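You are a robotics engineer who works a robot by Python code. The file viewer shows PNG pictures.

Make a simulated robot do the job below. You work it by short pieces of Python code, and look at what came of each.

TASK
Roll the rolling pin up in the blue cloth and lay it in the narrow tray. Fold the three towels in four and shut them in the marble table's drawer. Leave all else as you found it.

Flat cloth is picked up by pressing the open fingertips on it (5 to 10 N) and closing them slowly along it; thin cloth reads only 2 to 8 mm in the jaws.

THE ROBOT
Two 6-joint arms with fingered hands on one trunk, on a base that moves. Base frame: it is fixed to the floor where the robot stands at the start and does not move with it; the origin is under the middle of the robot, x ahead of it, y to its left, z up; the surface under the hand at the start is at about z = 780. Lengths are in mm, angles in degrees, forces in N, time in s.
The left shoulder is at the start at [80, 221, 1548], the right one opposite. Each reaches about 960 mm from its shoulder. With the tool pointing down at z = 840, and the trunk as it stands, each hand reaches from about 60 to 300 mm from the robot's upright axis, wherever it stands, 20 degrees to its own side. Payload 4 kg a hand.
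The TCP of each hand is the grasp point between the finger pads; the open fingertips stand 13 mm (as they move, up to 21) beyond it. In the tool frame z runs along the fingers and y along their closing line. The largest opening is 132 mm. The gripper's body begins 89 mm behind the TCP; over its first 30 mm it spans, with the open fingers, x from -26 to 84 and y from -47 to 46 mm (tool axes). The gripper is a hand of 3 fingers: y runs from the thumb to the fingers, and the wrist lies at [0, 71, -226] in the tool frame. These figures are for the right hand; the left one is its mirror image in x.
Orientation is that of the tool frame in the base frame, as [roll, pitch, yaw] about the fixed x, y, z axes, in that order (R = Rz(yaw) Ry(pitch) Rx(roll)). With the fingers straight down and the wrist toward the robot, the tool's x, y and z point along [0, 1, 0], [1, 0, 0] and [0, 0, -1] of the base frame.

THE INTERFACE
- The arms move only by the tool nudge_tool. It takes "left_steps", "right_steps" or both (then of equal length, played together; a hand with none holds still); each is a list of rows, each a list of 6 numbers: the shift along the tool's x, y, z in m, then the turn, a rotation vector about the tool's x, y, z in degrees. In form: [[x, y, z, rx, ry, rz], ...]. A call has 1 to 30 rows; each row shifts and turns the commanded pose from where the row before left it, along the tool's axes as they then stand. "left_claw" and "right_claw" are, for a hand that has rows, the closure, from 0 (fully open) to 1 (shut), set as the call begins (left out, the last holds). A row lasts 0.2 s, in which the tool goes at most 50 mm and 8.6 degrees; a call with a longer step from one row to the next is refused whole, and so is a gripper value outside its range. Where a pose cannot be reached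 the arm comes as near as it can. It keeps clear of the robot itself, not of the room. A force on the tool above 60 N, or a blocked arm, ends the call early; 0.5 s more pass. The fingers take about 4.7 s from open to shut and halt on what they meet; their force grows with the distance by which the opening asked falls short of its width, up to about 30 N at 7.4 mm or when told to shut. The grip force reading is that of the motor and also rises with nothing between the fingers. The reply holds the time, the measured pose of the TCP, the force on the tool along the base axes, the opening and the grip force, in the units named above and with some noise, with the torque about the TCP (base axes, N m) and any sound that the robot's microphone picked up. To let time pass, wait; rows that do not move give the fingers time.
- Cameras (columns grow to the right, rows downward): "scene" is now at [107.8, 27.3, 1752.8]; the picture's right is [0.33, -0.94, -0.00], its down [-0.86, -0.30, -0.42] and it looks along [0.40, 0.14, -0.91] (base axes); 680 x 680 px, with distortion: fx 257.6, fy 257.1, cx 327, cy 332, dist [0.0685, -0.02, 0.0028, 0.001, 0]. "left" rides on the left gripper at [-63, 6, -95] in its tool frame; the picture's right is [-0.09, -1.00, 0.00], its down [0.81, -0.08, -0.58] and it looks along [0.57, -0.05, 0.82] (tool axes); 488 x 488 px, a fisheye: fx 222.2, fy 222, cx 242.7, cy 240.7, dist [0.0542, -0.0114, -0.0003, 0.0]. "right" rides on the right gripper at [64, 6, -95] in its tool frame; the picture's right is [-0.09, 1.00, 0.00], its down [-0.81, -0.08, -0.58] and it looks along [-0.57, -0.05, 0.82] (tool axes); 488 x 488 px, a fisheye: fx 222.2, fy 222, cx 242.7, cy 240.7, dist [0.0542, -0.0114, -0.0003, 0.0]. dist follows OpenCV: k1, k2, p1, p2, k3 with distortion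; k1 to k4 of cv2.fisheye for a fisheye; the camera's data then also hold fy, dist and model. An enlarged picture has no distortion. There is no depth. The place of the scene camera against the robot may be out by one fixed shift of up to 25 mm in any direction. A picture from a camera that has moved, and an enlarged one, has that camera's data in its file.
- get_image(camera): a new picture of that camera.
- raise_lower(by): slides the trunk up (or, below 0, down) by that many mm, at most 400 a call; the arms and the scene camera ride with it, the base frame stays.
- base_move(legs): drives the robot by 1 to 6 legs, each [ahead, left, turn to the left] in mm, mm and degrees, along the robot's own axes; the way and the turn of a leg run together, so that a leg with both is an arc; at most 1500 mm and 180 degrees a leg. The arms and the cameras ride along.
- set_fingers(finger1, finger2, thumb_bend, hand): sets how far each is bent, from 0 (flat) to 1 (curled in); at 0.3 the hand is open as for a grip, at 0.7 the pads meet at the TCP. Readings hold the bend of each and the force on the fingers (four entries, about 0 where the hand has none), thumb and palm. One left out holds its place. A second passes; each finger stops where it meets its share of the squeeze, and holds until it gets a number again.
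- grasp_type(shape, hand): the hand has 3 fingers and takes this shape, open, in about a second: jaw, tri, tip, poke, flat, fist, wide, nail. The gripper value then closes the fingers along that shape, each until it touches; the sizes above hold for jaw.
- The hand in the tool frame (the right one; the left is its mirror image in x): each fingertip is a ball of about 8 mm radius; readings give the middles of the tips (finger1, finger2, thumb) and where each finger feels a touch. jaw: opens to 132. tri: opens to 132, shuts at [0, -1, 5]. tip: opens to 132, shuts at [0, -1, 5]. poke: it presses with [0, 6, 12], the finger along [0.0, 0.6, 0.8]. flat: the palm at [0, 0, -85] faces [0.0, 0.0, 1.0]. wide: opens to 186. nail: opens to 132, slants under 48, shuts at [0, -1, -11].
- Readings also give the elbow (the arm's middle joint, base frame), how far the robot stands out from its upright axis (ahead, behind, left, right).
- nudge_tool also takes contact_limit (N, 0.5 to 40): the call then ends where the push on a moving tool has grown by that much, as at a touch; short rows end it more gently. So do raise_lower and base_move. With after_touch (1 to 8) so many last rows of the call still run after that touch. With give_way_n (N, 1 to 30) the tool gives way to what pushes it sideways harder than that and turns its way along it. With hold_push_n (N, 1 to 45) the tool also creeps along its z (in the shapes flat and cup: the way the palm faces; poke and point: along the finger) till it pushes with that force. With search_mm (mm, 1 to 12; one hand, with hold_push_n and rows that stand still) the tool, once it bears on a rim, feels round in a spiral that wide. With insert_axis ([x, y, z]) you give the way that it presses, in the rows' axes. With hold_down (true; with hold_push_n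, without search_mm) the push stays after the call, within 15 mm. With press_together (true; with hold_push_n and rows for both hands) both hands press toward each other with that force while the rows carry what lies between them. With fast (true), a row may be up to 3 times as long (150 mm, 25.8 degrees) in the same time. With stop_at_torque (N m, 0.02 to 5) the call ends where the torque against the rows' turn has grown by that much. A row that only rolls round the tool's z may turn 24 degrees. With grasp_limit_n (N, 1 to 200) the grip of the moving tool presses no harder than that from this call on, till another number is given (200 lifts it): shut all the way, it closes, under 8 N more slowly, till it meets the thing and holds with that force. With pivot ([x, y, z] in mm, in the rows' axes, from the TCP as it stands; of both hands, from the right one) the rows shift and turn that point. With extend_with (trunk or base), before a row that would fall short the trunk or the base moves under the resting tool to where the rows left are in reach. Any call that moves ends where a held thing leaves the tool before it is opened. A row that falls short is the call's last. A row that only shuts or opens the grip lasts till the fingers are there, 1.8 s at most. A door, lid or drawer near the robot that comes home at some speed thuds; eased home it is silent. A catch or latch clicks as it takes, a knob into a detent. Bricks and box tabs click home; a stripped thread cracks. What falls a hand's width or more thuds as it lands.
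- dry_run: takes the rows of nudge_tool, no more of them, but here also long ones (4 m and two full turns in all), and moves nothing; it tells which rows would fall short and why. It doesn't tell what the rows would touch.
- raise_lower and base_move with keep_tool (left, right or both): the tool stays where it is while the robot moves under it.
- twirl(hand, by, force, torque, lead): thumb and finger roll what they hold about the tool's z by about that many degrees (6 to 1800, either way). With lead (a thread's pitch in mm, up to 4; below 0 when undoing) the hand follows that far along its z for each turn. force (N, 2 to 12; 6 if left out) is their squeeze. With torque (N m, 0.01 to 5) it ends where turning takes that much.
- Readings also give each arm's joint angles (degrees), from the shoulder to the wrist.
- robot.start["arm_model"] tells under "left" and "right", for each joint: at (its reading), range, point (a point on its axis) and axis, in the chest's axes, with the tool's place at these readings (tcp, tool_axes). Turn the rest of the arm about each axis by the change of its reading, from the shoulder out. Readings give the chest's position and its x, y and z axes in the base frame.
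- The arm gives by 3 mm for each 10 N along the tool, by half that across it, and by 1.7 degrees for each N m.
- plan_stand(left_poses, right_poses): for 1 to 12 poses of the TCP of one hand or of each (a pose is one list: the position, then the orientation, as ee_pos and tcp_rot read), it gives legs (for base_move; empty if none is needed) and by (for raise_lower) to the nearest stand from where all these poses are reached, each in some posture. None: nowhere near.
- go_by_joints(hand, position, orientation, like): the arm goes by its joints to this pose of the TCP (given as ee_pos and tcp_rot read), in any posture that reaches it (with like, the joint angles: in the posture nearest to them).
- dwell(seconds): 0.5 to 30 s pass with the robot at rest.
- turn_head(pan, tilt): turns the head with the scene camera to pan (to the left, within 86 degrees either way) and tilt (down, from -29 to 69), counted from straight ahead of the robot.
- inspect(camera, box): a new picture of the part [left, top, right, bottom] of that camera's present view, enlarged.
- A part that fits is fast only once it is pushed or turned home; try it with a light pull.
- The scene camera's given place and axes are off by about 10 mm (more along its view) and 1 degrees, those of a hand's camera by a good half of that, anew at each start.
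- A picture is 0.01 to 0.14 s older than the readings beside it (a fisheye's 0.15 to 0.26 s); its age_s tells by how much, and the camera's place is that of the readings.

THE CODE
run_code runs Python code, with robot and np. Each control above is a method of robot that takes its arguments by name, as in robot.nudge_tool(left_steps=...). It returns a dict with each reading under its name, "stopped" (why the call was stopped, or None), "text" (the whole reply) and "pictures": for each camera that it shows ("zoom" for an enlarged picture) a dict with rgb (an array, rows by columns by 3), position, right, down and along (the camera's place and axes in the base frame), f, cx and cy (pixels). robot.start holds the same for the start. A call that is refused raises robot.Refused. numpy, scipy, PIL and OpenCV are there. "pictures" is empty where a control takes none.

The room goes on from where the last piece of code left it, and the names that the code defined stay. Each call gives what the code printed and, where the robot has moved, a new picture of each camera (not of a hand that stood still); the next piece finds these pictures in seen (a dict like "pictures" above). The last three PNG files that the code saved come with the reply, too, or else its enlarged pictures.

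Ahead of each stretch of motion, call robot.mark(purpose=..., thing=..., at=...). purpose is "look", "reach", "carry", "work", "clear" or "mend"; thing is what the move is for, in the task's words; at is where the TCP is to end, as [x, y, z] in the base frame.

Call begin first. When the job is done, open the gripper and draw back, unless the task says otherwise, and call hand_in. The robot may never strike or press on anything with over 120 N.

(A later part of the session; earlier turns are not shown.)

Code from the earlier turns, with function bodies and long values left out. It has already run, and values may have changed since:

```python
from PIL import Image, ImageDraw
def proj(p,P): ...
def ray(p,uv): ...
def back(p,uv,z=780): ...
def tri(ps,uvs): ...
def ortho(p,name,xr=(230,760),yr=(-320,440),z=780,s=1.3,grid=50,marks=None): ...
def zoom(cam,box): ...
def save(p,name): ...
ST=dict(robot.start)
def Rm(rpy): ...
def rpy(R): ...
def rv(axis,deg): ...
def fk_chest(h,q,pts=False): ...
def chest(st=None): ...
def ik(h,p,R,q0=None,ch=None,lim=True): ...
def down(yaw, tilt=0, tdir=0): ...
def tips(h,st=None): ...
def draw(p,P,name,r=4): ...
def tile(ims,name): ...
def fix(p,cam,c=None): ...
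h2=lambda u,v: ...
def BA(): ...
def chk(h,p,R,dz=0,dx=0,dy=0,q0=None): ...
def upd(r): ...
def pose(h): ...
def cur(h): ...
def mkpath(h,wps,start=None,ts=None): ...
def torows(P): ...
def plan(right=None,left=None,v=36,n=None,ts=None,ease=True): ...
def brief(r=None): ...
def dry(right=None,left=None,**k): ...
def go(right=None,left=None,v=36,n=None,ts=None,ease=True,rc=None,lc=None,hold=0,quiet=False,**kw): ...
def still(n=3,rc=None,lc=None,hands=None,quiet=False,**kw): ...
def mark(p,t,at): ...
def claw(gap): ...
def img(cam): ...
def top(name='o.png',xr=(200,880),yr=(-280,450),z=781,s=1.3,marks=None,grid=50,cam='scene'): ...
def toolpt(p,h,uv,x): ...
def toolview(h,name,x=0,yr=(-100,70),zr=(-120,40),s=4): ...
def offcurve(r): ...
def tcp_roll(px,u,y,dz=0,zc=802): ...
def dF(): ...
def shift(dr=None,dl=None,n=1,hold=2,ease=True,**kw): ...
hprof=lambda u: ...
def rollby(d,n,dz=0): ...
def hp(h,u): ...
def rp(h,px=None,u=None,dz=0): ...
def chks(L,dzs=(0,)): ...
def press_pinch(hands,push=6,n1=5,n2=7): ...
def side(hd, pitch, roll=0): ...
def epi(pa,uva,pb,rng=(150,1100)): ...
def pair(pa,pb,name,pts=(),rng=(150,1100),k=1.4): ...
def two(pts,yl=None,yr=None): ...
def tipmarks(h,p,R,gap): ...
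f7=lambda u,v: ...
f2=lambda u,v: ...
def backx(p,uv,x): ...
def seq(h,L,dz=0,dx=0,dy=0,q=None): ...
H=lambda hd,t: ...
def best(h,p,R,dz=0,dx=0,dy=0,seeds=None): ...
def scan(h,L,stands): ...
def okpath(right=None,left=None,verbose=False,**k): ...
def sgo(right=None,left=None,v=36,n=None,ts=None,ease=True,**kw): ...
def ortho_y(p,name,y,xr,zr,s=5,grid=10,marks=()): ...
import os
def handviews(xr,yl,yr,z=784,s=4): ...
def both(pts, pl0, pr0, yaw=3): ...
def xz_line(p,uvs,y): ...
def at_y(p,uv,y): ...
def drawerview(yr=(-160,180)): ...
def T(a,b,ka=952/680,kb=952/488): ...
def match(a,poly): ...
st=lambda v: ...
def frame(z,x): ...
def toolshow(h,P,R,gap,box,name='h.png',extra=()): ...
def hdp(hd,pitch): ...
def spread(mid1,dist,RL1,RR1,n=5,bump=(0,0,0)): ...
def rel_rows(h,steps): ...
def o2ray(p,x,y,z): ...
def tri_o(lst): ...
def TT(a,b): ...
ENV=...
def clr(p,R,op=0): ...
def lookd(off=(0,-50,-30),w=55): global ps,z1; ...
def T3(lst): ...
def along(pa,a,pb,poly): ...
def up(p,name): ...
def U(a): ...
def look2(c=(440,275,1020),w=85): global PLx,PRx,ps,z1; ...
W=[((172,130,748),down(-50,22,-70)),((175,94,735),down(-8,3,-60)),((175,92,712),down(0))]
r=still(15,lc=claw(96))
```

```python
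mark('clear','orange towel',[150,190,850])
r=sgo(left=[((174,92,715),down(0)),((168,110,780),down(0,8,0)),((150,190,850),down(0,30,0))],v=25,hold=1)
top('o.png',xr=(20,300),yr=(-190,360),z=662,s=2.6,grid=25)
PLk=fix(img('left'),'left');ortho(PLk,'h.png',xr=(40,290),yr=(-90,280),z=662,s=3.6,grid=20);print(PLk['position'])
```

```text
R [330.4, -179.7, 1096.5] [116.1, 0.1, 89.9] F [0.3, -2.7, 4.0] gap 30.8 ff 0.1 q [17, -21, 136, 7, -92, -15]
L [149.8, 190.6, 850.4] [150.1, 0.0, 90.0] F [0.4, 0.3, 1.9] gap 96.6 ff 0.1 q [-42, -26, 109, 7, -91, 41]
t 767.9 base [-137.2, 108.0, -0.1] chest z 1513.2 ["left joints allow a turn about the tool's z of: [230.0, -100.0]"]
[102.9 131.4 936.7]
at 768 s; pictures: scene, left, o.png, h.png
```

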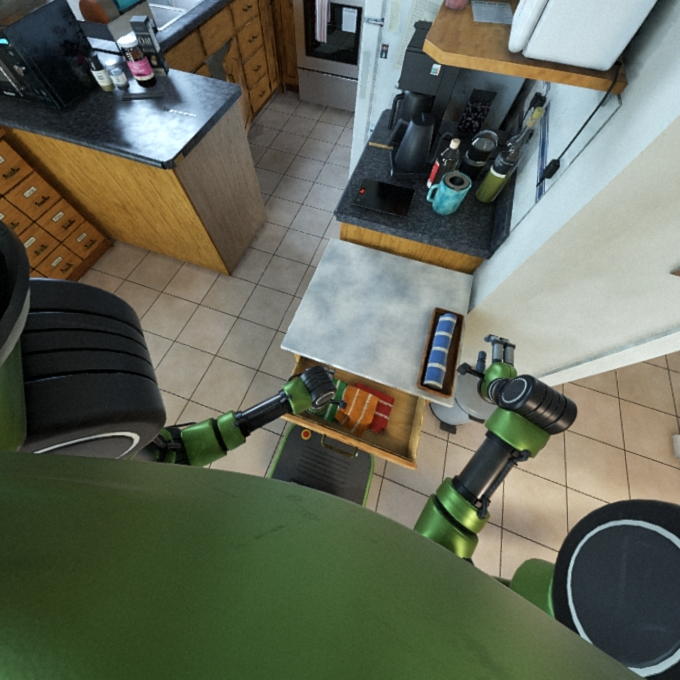

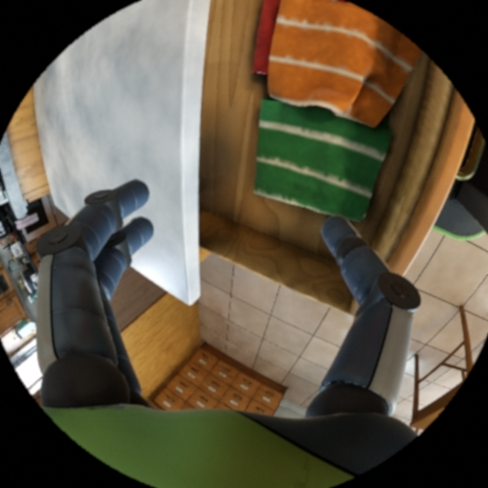

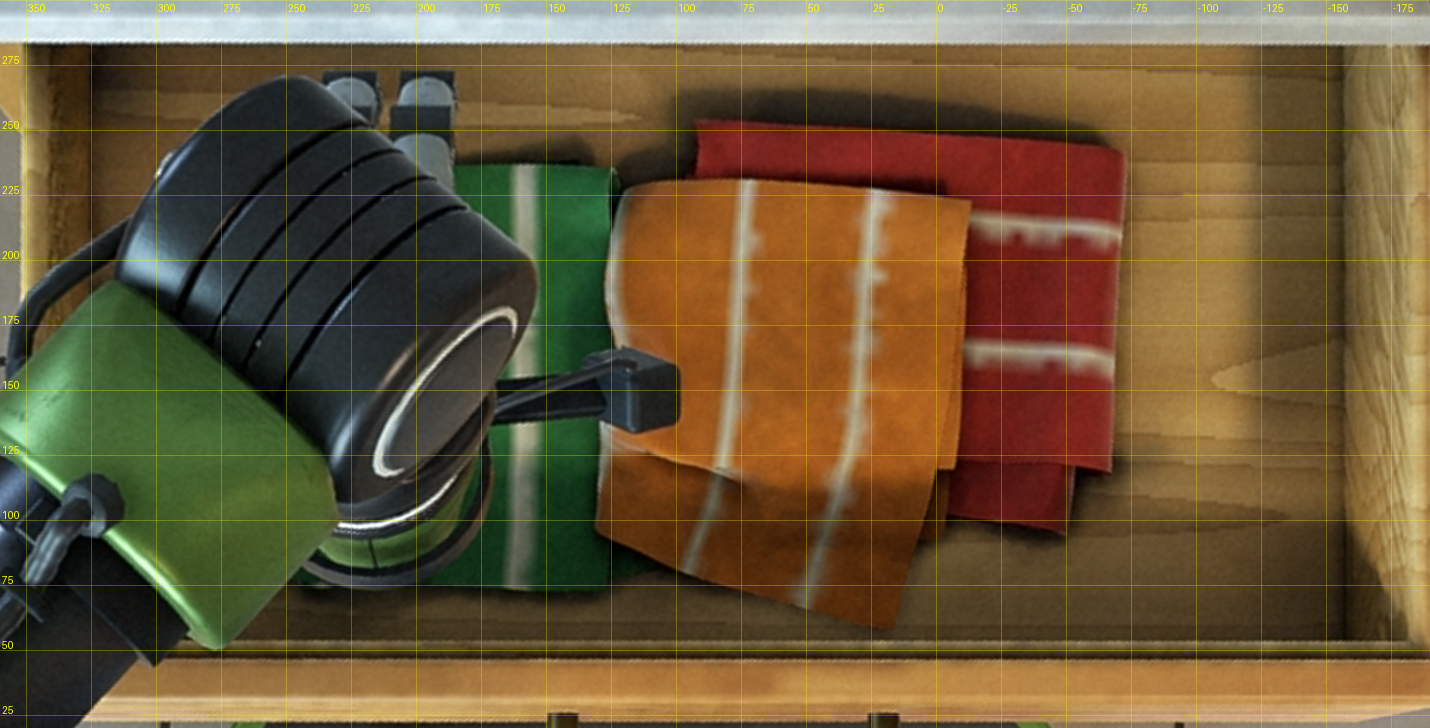

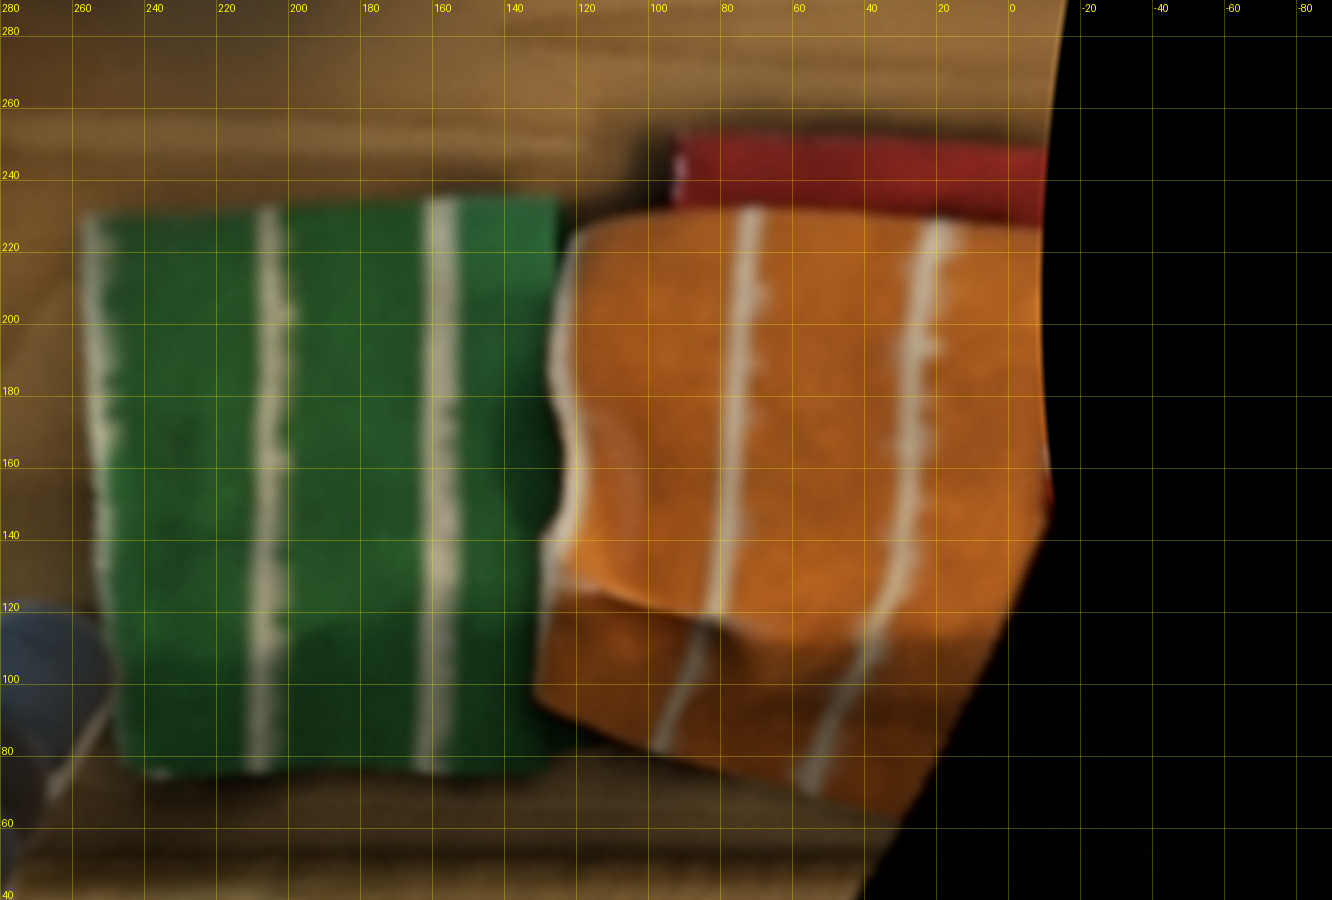

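```python
ps=fix(img('scene'),'scene');u=proj(ps,[(140,50,665)])[0]
ZSf=fix(zoom('scene',[int(u[0]-30),int(u[1]-30),int(u[0]+30),int(u[1]+30)]),'scene');up(ZSf,'z.png')
ZLf=fix(zoom('left',[255,0,425,170]),'left');up(ZLf,'h.png')
```

```text
at 768 s; pictures: z.png, h.png
```

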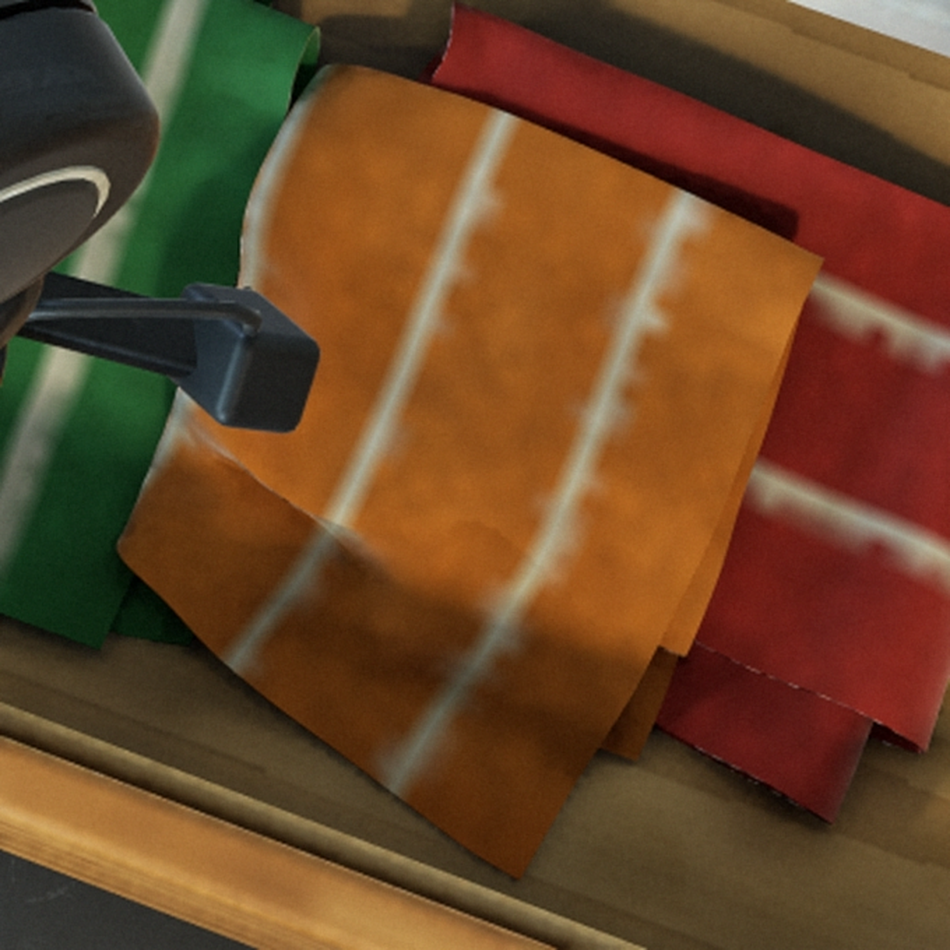

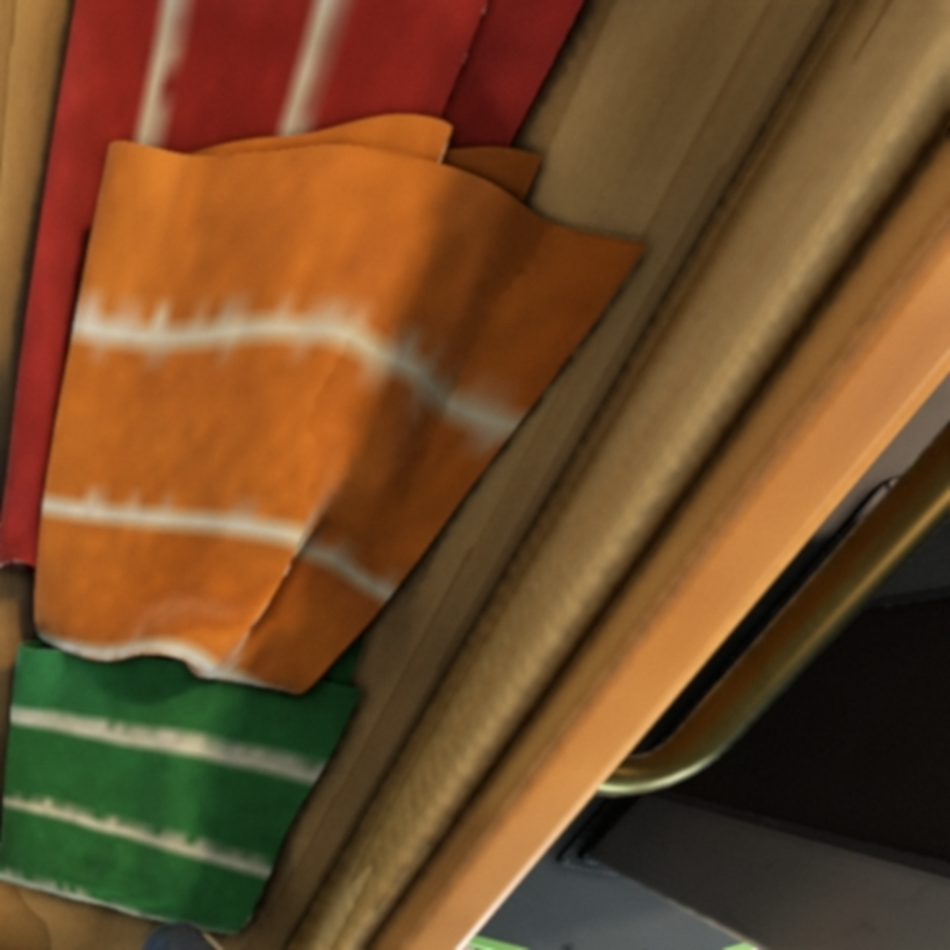

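```python
mark('mend','orange towel',[157,160,706])
r=sgo(left=[((155,180,790),down(-45,26,-45)),((157,162,708),H(-90,36))],v=26,lc=claw(36),hold=2);print(tips('left'))
pl=fix(img('left'),'left');u=proj(pl,[(160,118,668)])[0];print(u,pl['position'])
ZLg=fix(zoom('left',[int(u[0]-90),int(u[1]-90),int(u[0]+90),int(u[1]+90)]),'left');up(ZLg,'h.png')
ortho(pl,'o.png',xr=(70,250),yr=(60,200),z=665,s=5.5,grid=10)
ortho(PLk,'a.png',xr=(70,250),yr=(60,200),z=665,s=5.5,grid=10)
tile([Image.open('o.png').copy(),Image.open('a.png').copy()],'o.png');os.remove('a.png')
```

```text
R [330.7, -179.7, 1096.5] [116.1, 0.1, 89.9] F [0.4, -2.8, 3.7] gap 30.8 ff 0.1 q [17, -21, 136, 7, -92, -15]
L [156.5, 161.7, 708.1] [144.3, 0.1, 0.0] F [-0.5, 0.7, 0.9] gap 36.8 ff 0.2 q [-23, -12, 72, -4, -61, -64]
t 772.7 base [-137.2, 108.0, -0.1] chest z 1513.2 ["left joints allow a turn about the tool's z of: [60.0, -270.0]"]
[[145.1 137.8 718.8]
 [168.4 137.5 719.4]
 [156.5 181.1 688.7]]
[220.5 186.8] [ 97.7 218.6 789.3]
at 773 s; pictures: scene, left, h.png, o.png
```

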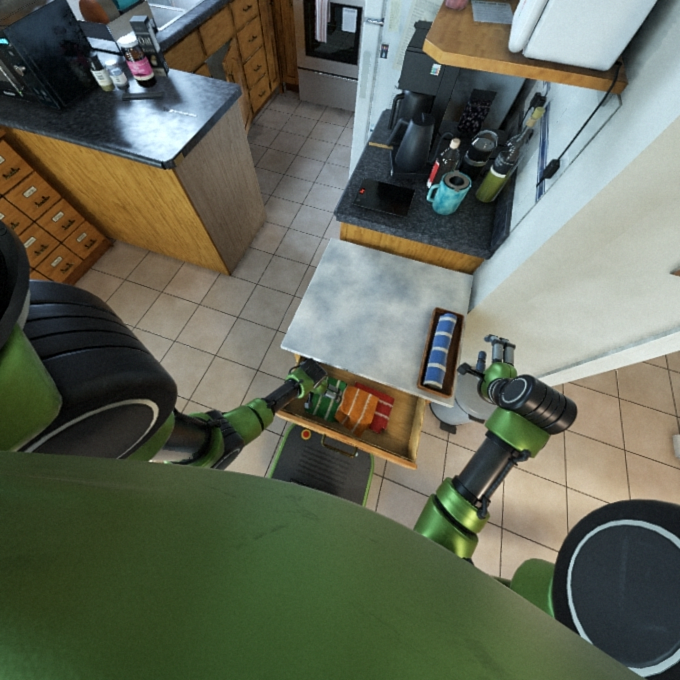

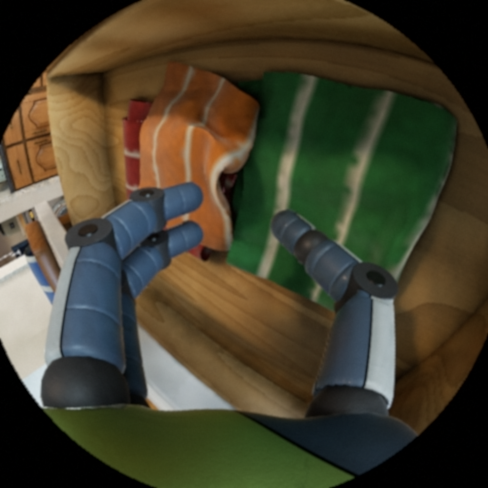

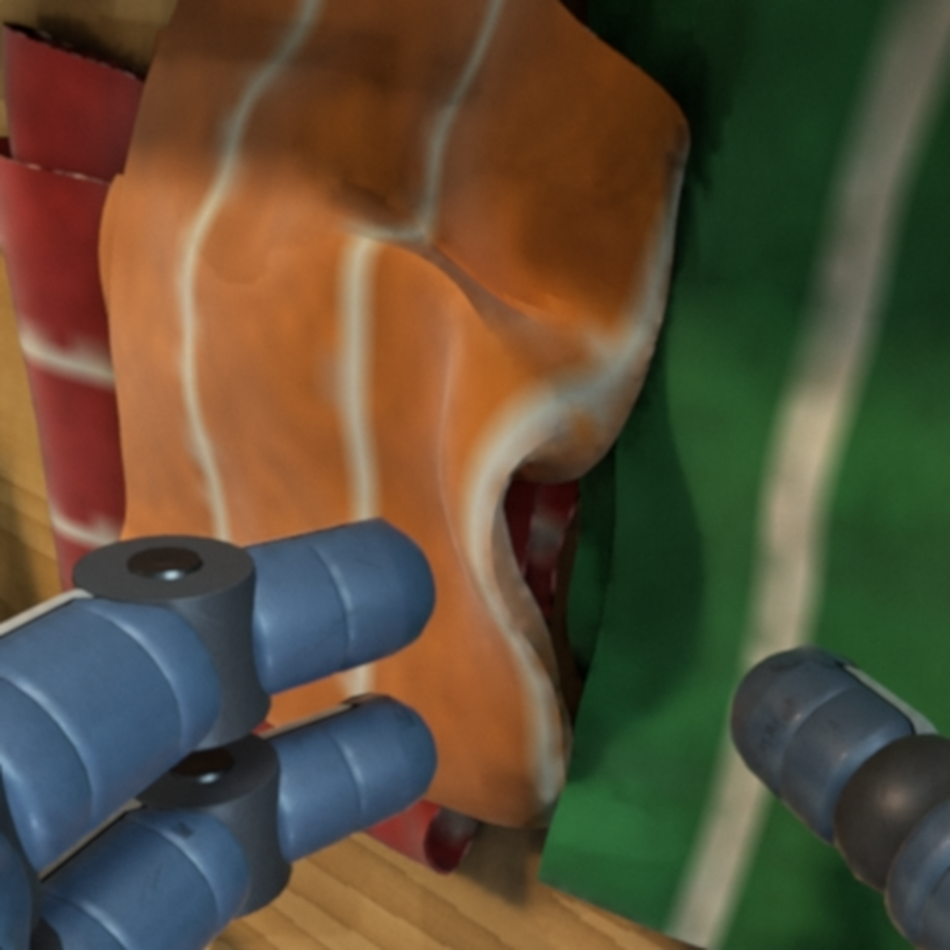

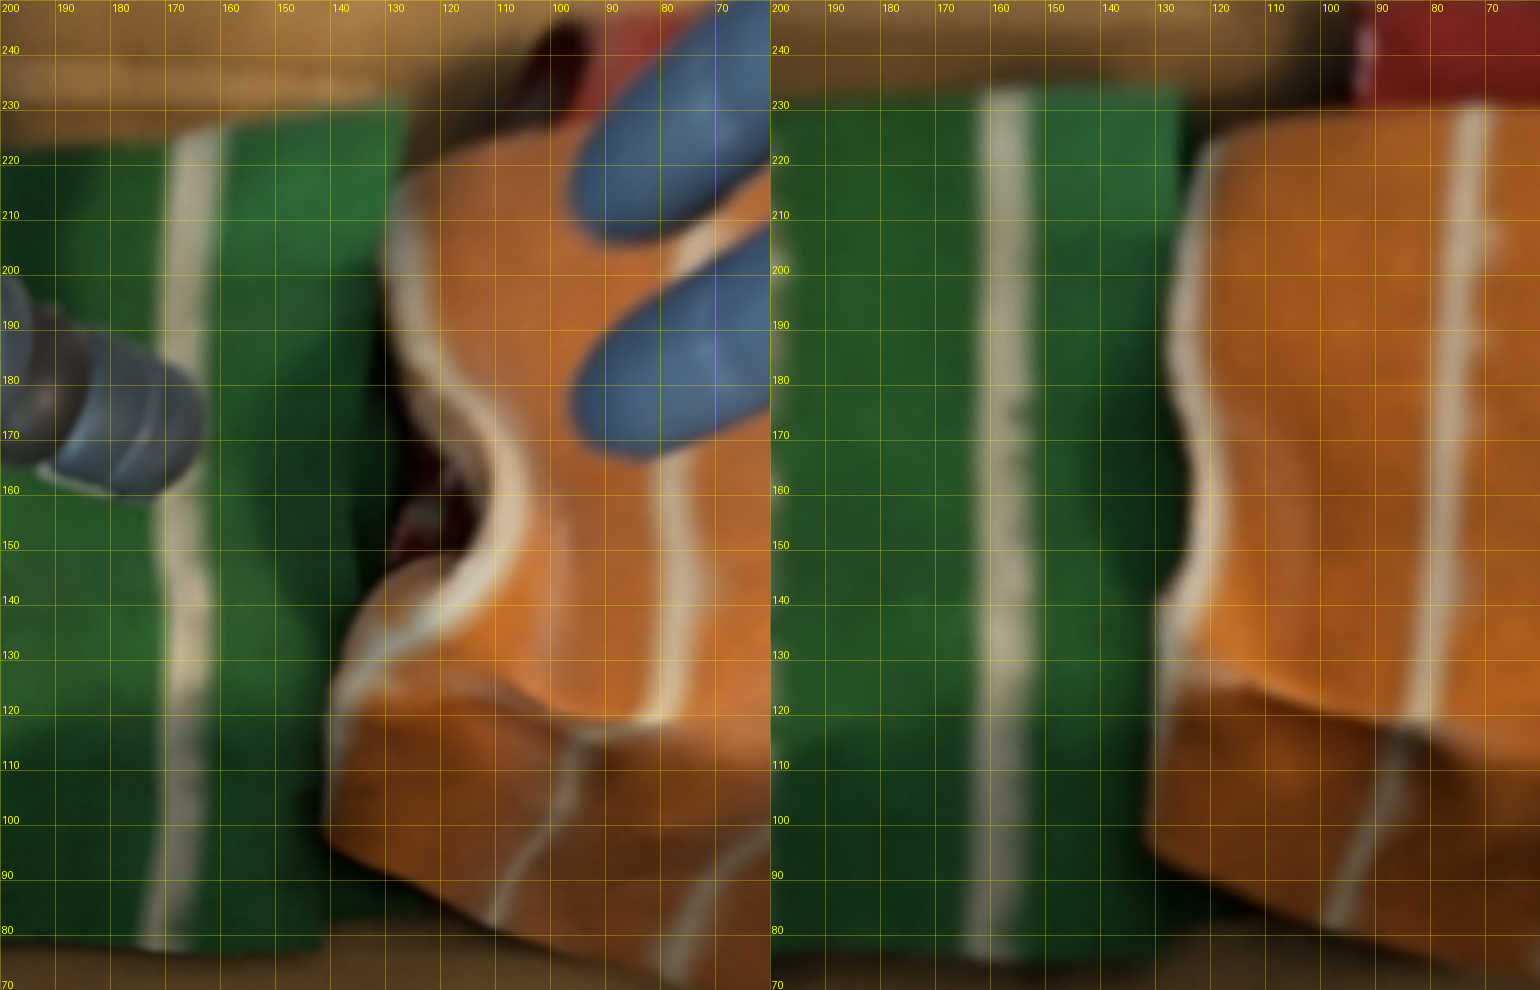

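```python
RP=H(-90,36)
r=sgo(left=[((156,128,686.5),RP),((156,88,686),RP)],v=10,hold=1);print(tips('left'))
up(zoom('left',[140,110,340,310]),'z.png')
rows=rel_rows('left',[[0,0,0]]+[[0,1.9,0]]*7+[[0,0,0]]*3)
r=upd(robot.nudge_tool(left_steps=rows,left_claw=1.0,grasp_limit_n=11));brief(r);print(tips('left'),ST['left_fingertips'])
up(zoom('left',[140,110,340,310]),'h.png')
```

```text
R [330.8, -179.9, 1096.4] [116.1, 0.1, 89.9] F [0.2, -2.7, 3.5] gap 30.8 ff 0.1 q [17, -21, 136, 7, -92, -15]
L [156.0, 88.3, 685.5] [143.9, 0.0, 0.0] F [0.2, 0.7, 0.5] gap 36.8 ff 0.1 q [-38, -4, 59, -4, -58, -50]
t 775.3 base [-137.2, 108.0, -0.1] chest z 1513.2 ["left joints allow a turn about the tool's z of: [70.0, -110.0]"]
[[144.6  64.5 696.3]
 [167.9  64.2 697. ]
 [156.  107.6 666. ]]
R [330.7, -179.9, 1096.4] [116.1, 0.1, 89.9] F [0.2, -2.8, 3.4] gap 30.8 ff 0.0 q [17, -21, 136, 7, -92, -15]
L [156.6, 100.4, 685.9] [143.8, 0.0, 0.0] F [-0.7, 0.1, 0.8] gap 0.0 ff 10.8 q [-36, -5, 61, -4, -57, -52]
t 779.9 base [-137.2, 108.0, -0.1] chest z 1513.2 ["left joints allow a turn about the tool's z of: [70.0, -110.0]"]
[[144.2  90.  684.5]
 [168.8  91.7 683.8]
 [156.7 104.4 676.1]] [[-12.4, 7.6, 7.3], [12.2, 5.8, 6.8], [0.1, -9.0, 5.6]]
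at 780 s; pictures: scene, left, z.png, h.png
```

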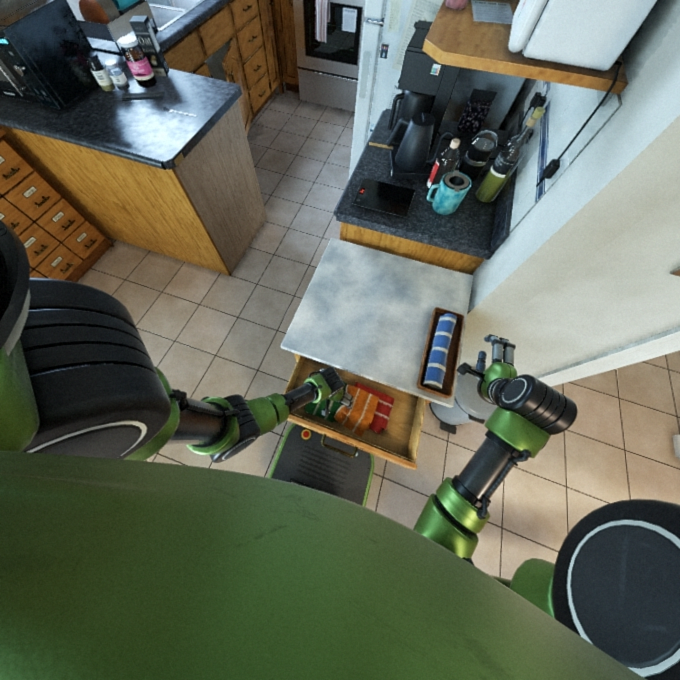

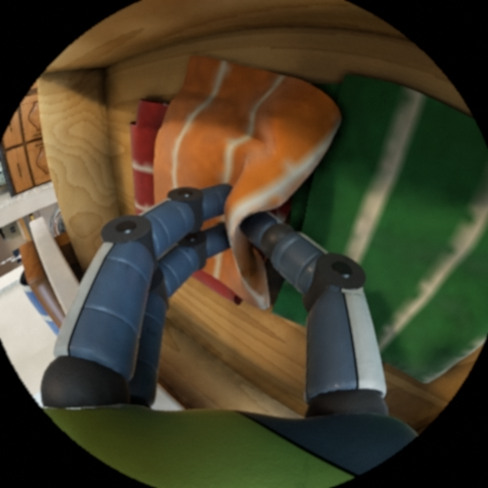

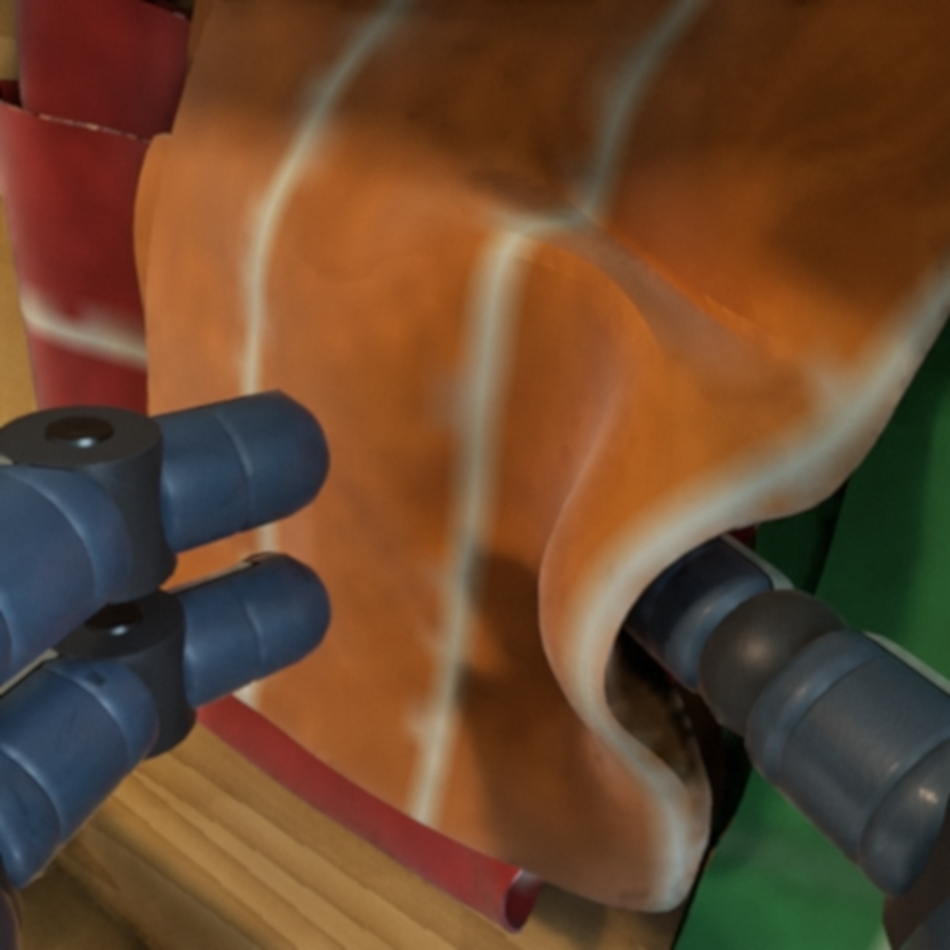

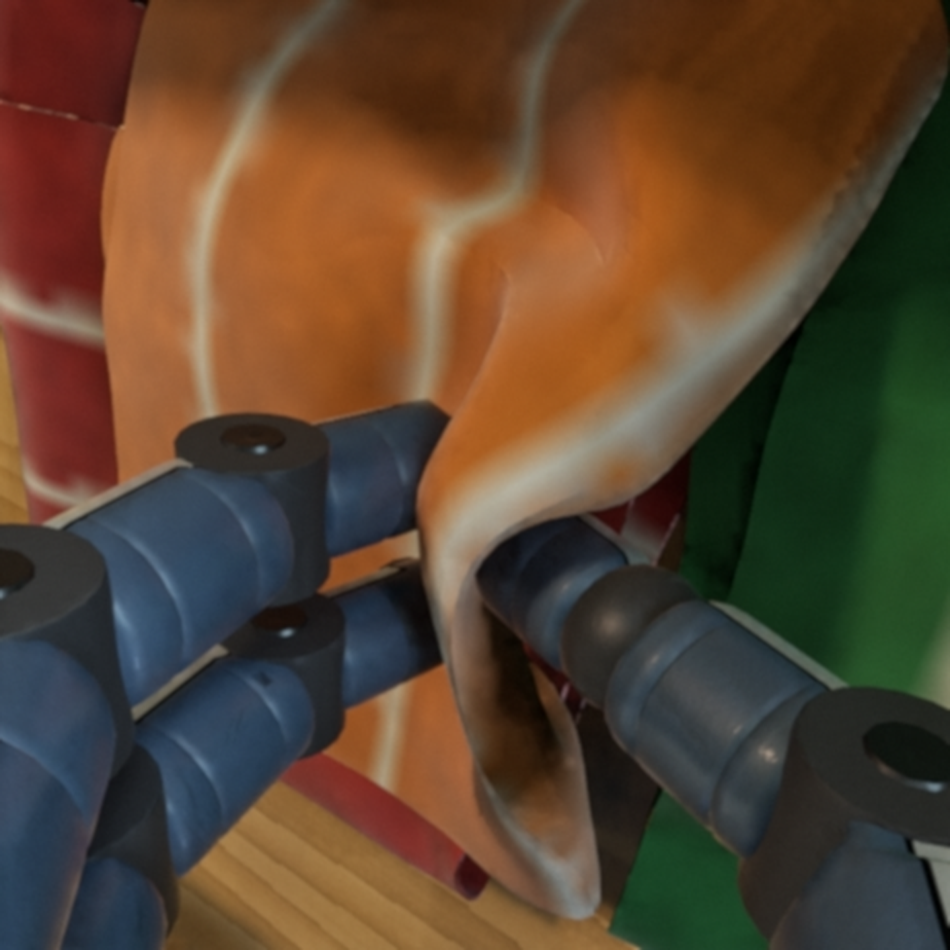

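```python
mark('mend','orange towel',[160,40,830])
r=sgo(left=[((158,88,720),H(-90,30)),((160,55,780),H(-90,18)),((160,40,830),H(-90,6))],v=16,hold=3);print(ST['left_fingertips'])
lookd(off=(0,10,-60),w=45);PLh=fix(img('left'),'left');print(PLh['position'])
```

```text
R [330.8, -180.3, 1096.2] [116.1, 0.1, 90.0] F [0.5, -2.8, 3.5] gap 30.8 ff 0.0 q [17, -21, 136, 7, -92, -15]
L [159.8, 40.0, 830.4] [174.0, -0.1, 0.3] F [-0.1, 0.2, 0.0] gap 0.0 ff 10.9 q [-57, 4, 79, -19, -111, -35]
t 783.2 base [-137.2, 108.0, -0.1] chest z 1513.2 ["left joints allow a turn about the tool's z of: [130.0, -10.0]"]
[[-12.5, 7.9, 6.4], [12.2, 5.8, 6.8], [0.1, -9.0, 5.6]]
[100.6  49.1 928.5]
at 785 s; pictures: scene, left, z.png, h.png
```

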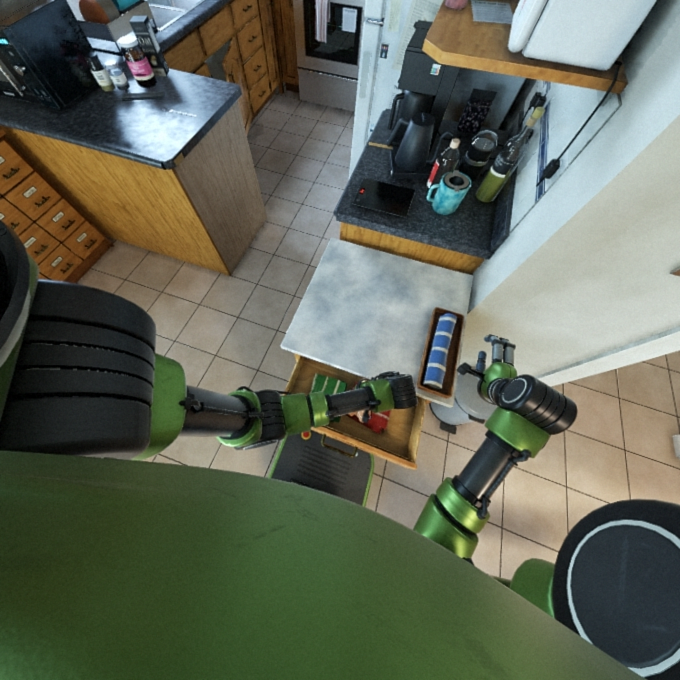

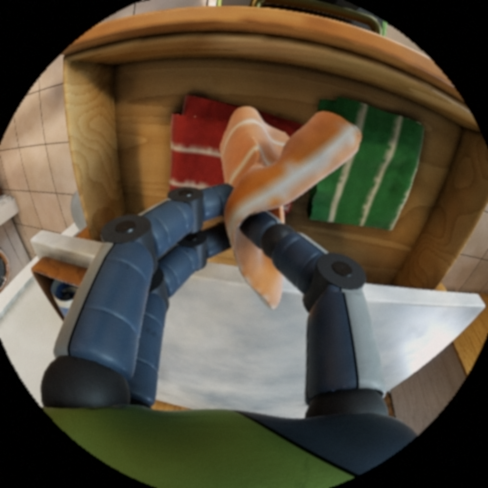

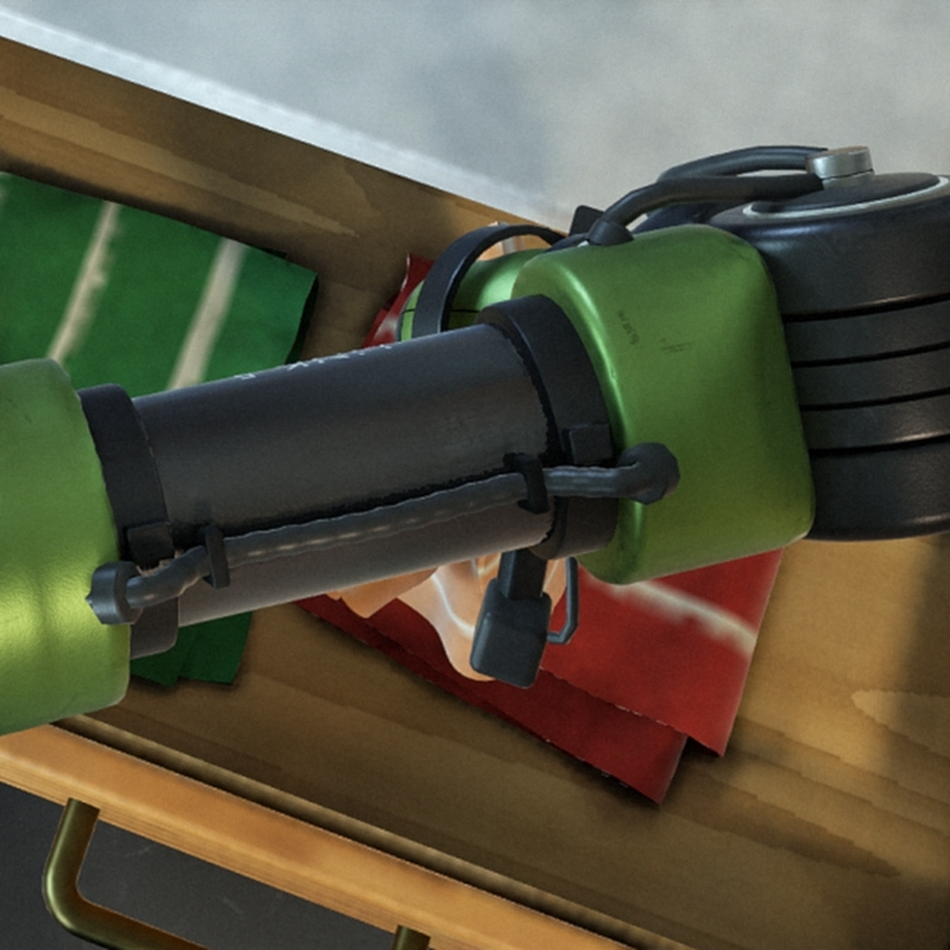

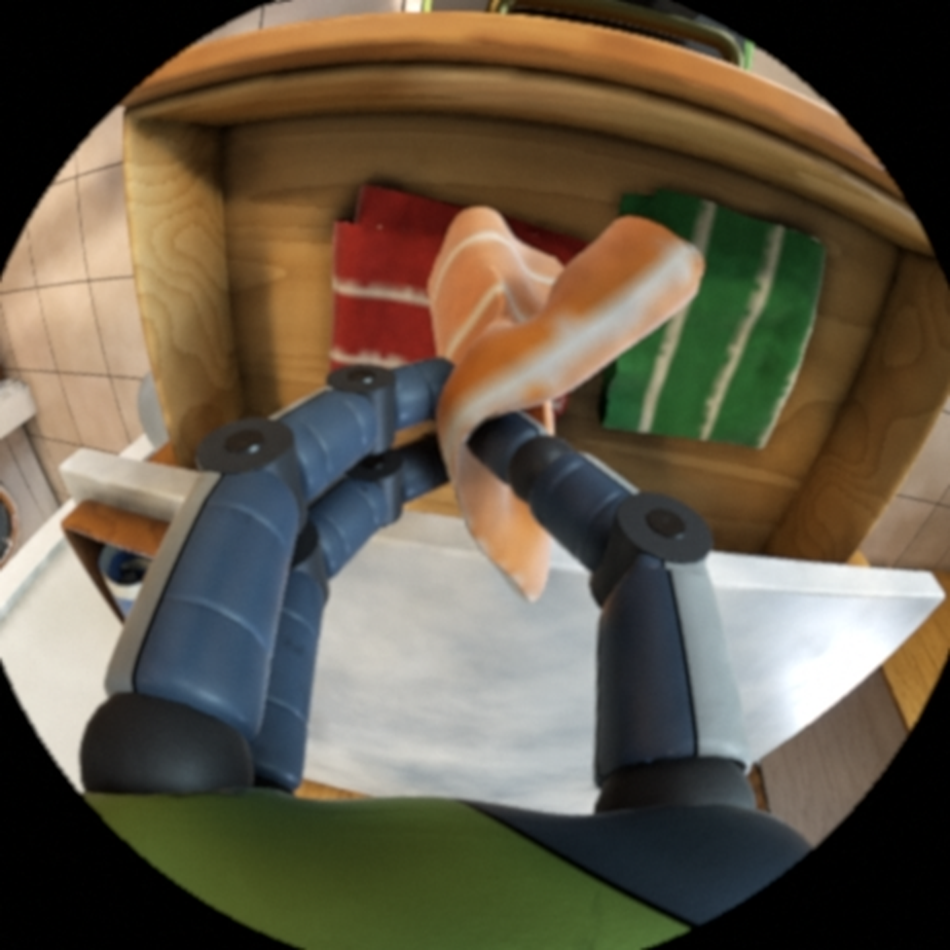

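```python
ZLh=fix(zoom('left',[200,85,380,265]),'left');up(ZLh,'h.png')
ortho(PLh,'o.png',xr=(60,270),yr=(-40,160),z=760,s=4.5,grid=20,marks=[tuple(t[:2]) for t in tips('left')])
L={'%d/%d'%(y,t):((165,y,z),H(-90,t)) for y,z,t in [(110,800,6),(60,760,0),(0,715,-8),(-35,682,-8),(-35,682,-20),(-80,682,8)]}
scan('left',L,[(0,0,0),(-30,0,0)])
```

```text
stand dz,dx,dy (0, 0, 0)
   110/6  [ -50.   -3.   81.  -22. -105.  -41.] 0
   60/0   [ -56.   10.   57.  -21. -102.  -32.] 0
   0/-8   [-62.  33.  12. -20. -87. -19.] 31
   -35/-8 [-64.  33.  12. -19. -83. -17.] 69
   -35/-20 [-66.  34.  12. -21. -91. -17.] 103
   -80/8  [-63.  33.  12. -14. -70. -19.] 51
stand dz,dx,dy (-30, 0, 0)
   110/6  [ -50.   -4.   88.  -22. -109.  -43.] 0
   60/0   [ -56.    8.   66.  -22. -108.  -34.] 0
   0/-8   [-62.  35.  12. -20. -90. -20.] 13
   -35/-8 [-64.  35.  12. -19. -86. -18.] 50
   -35/-20 [-66.  35.  12. -21. -95. -17.] 84
   -80/8  [-63.  35.  12. -14. -74. -19.] 31
at 785 s; pictures: h.png, o.png
```

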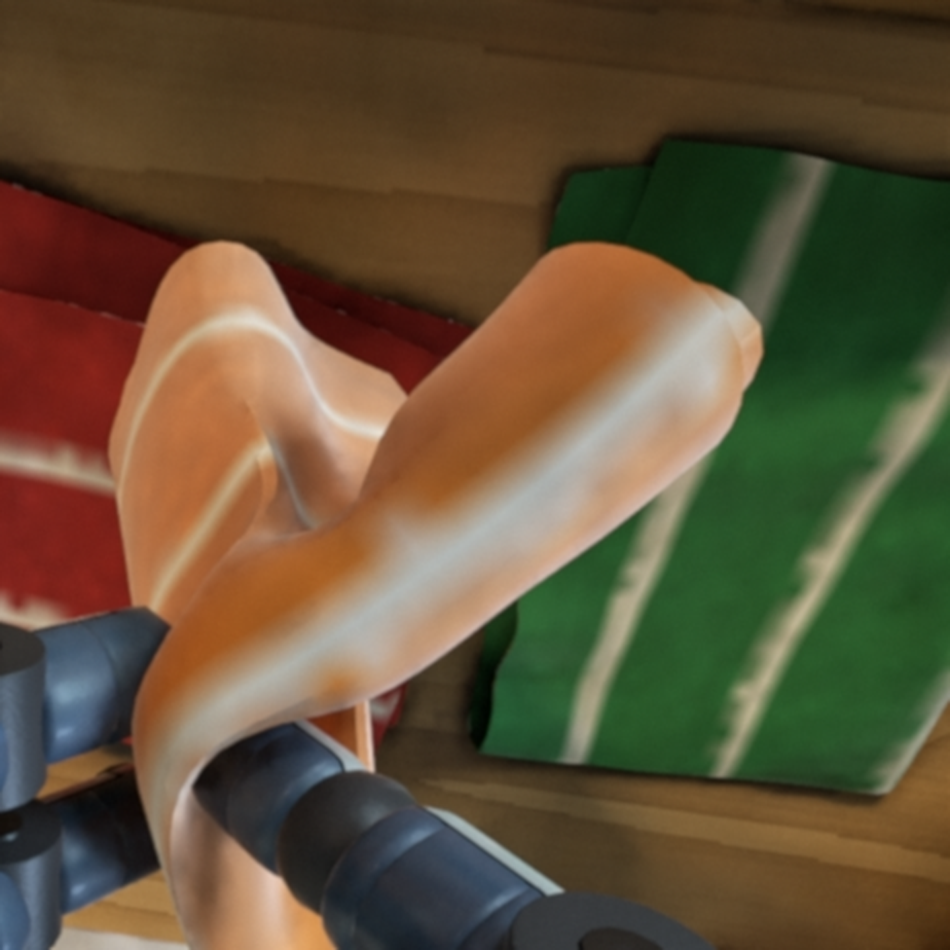

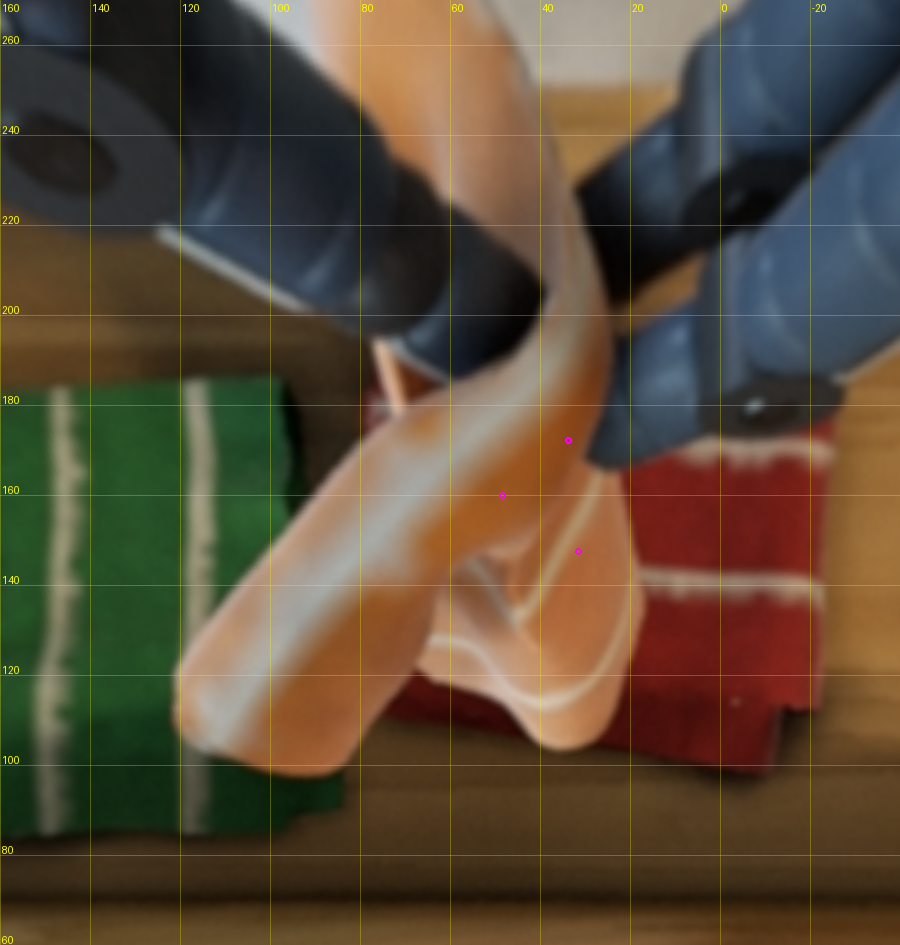

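```python
import inspect as _i
print(pose('left'))
top('o.png',xr=(20,300),yr=(-190,360),z=662,s=2.6,grid=25)
```

```text
(array([159.8,  40. , 830.4]), array([[ 1. ,  0. ,  0. ],
       [ 0. , -1. , -0.1],
       [ 0. ,  0.1, -1. ]]))
at 785 s; pictures: o.png
```

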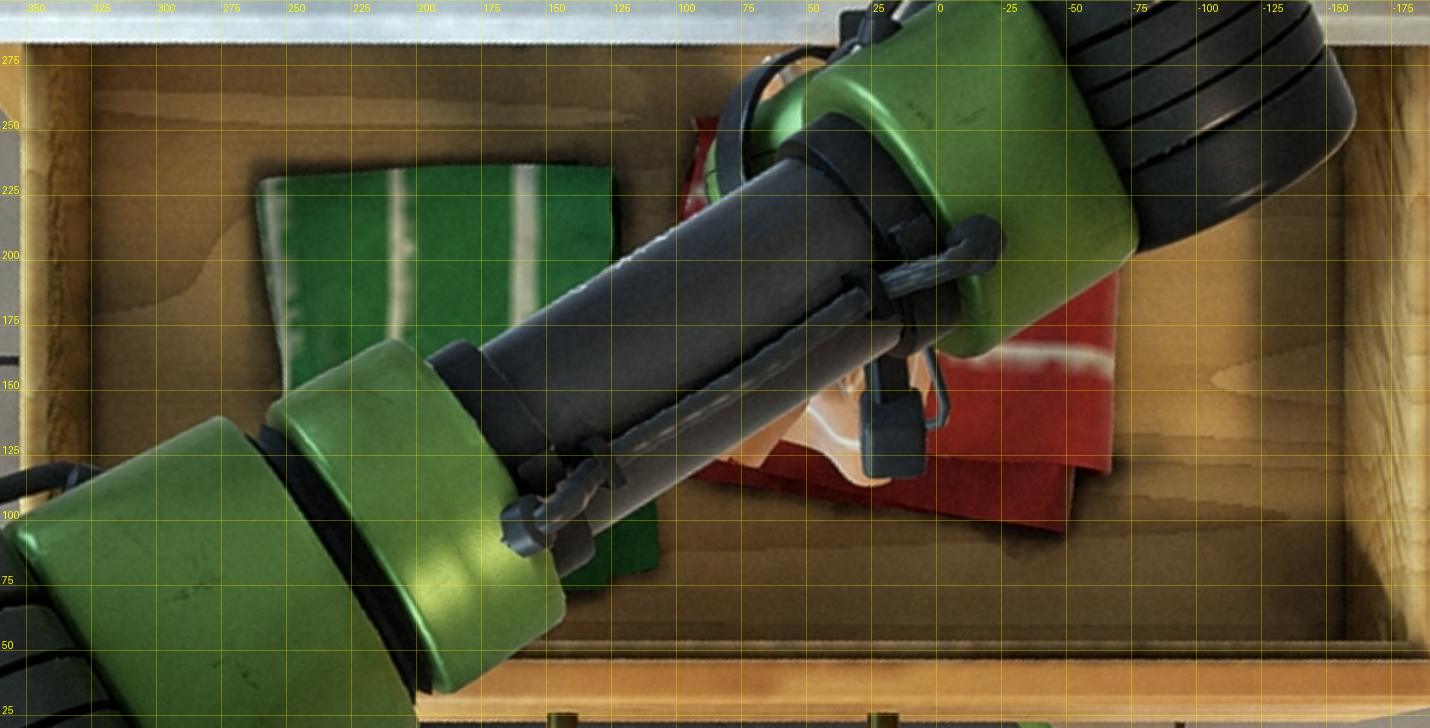

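```python
Image.fromarray(img('left')['rgb']).resize((950,950),Image.LANCZOS).save('h.png')
pr=img('right');Image.fromarray(pr['rgb']).resize((950,950),Image.LANCZOS).save('r.png')
Image.fromarray(img('scene')['rgb']).resize((950,950),Image.LANCZOS).save('s.png')
print(ENV)
print(ST['text'] if 'text' in ST else ST)
```

```text
[[   0.  -14.   10.]
 [   0.  -40.  -22.]
 [   0.  -58.  -48.]
 [   0.  -47.  -89.]
 [   0.  -47. -119.]
 [   0.  -47. -138.]
 [   0.  -45. -200.]
 [   0.   46.  -89.]
 [   0.   58.  -48.]
 [   0.   14.   12.]]
t: 783.2
left_ee_pos: [159.8, 40.0, 830.4]
left_tcp_rot: [174.0, -0.1, 0.3]
left_wrist_force: [-0.1, 0.2, 0.0]
left_mean force: [-0.06, 0.34, 0.21]
left_torque: [-0.09, 0.0, 0.01]
left_finger_gap: 0.0
left_finger_force: 10.9
left_shape: jaw
left_bend: [0.7, 0.7, 0.7]
left_finger forces: [0.1, 0.0, 0.1, 0.1, 0.0, 0.1]
left_fingertips: [[-12.5, 7.9, 6.4], [12.2, 5.8, 6.8], [0.1, -9.0, 5.6]]
left_joint angles: [-57.2, 3.9, 0.0, 79.1, -19.0, -111.4, -35.1]
left_elbow: [-23.0, 275.0, 1142.0]
right_ee_pos: [330.8, -180.3, 1096.2]
right_tcp_rot: [116.1, 0.1, 90.0]
right_wrist_force: [0.5, -2.8, 3.5]
right_mean force: [0.31, -2.71, 3.71]
right_torque: [0.39, 0.5, 0.48]
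right_finger_gap: 30.8
right_finger_force: 0.0
right_shape: jaw
right_bend: [0.61, 0.61, 0.61]
right_finger forces: [0.0, 0.0, 0.1, 0.1, 0.0, 0.0]
right_fingertips: [[11.0, 23.4, 4.7], [-11.8, 23.0, 5.9], [0.4, -23.4, 4.6]]
right_joint angles: [17.1, -21.3, 0.0, 136.2, 6.7, -91.9, -15.4]
right_elbow: [-154.0, -84.0, 1150.0]
left joints allow a turn about the tool's z of: [130.0, -10.0]
trunk travel left (down, up): [-765.0, 75.0]
robot x, y, heading: [-137.2, 108.0, -0.1]
stands out: [490.0, 290.0, 320.0, 340.0]
chest position: [-136.0, 106.6, 1513.2]
chest axes: [[1.0, 0.0016, -0.001], [-0.0016, 1.0, 0.0006], [0.001, -0.0006, 1.0]]
head pan, tilt: [19.6, 65.0]
at 785 s; pictures: h.png, r.png, s.png
```

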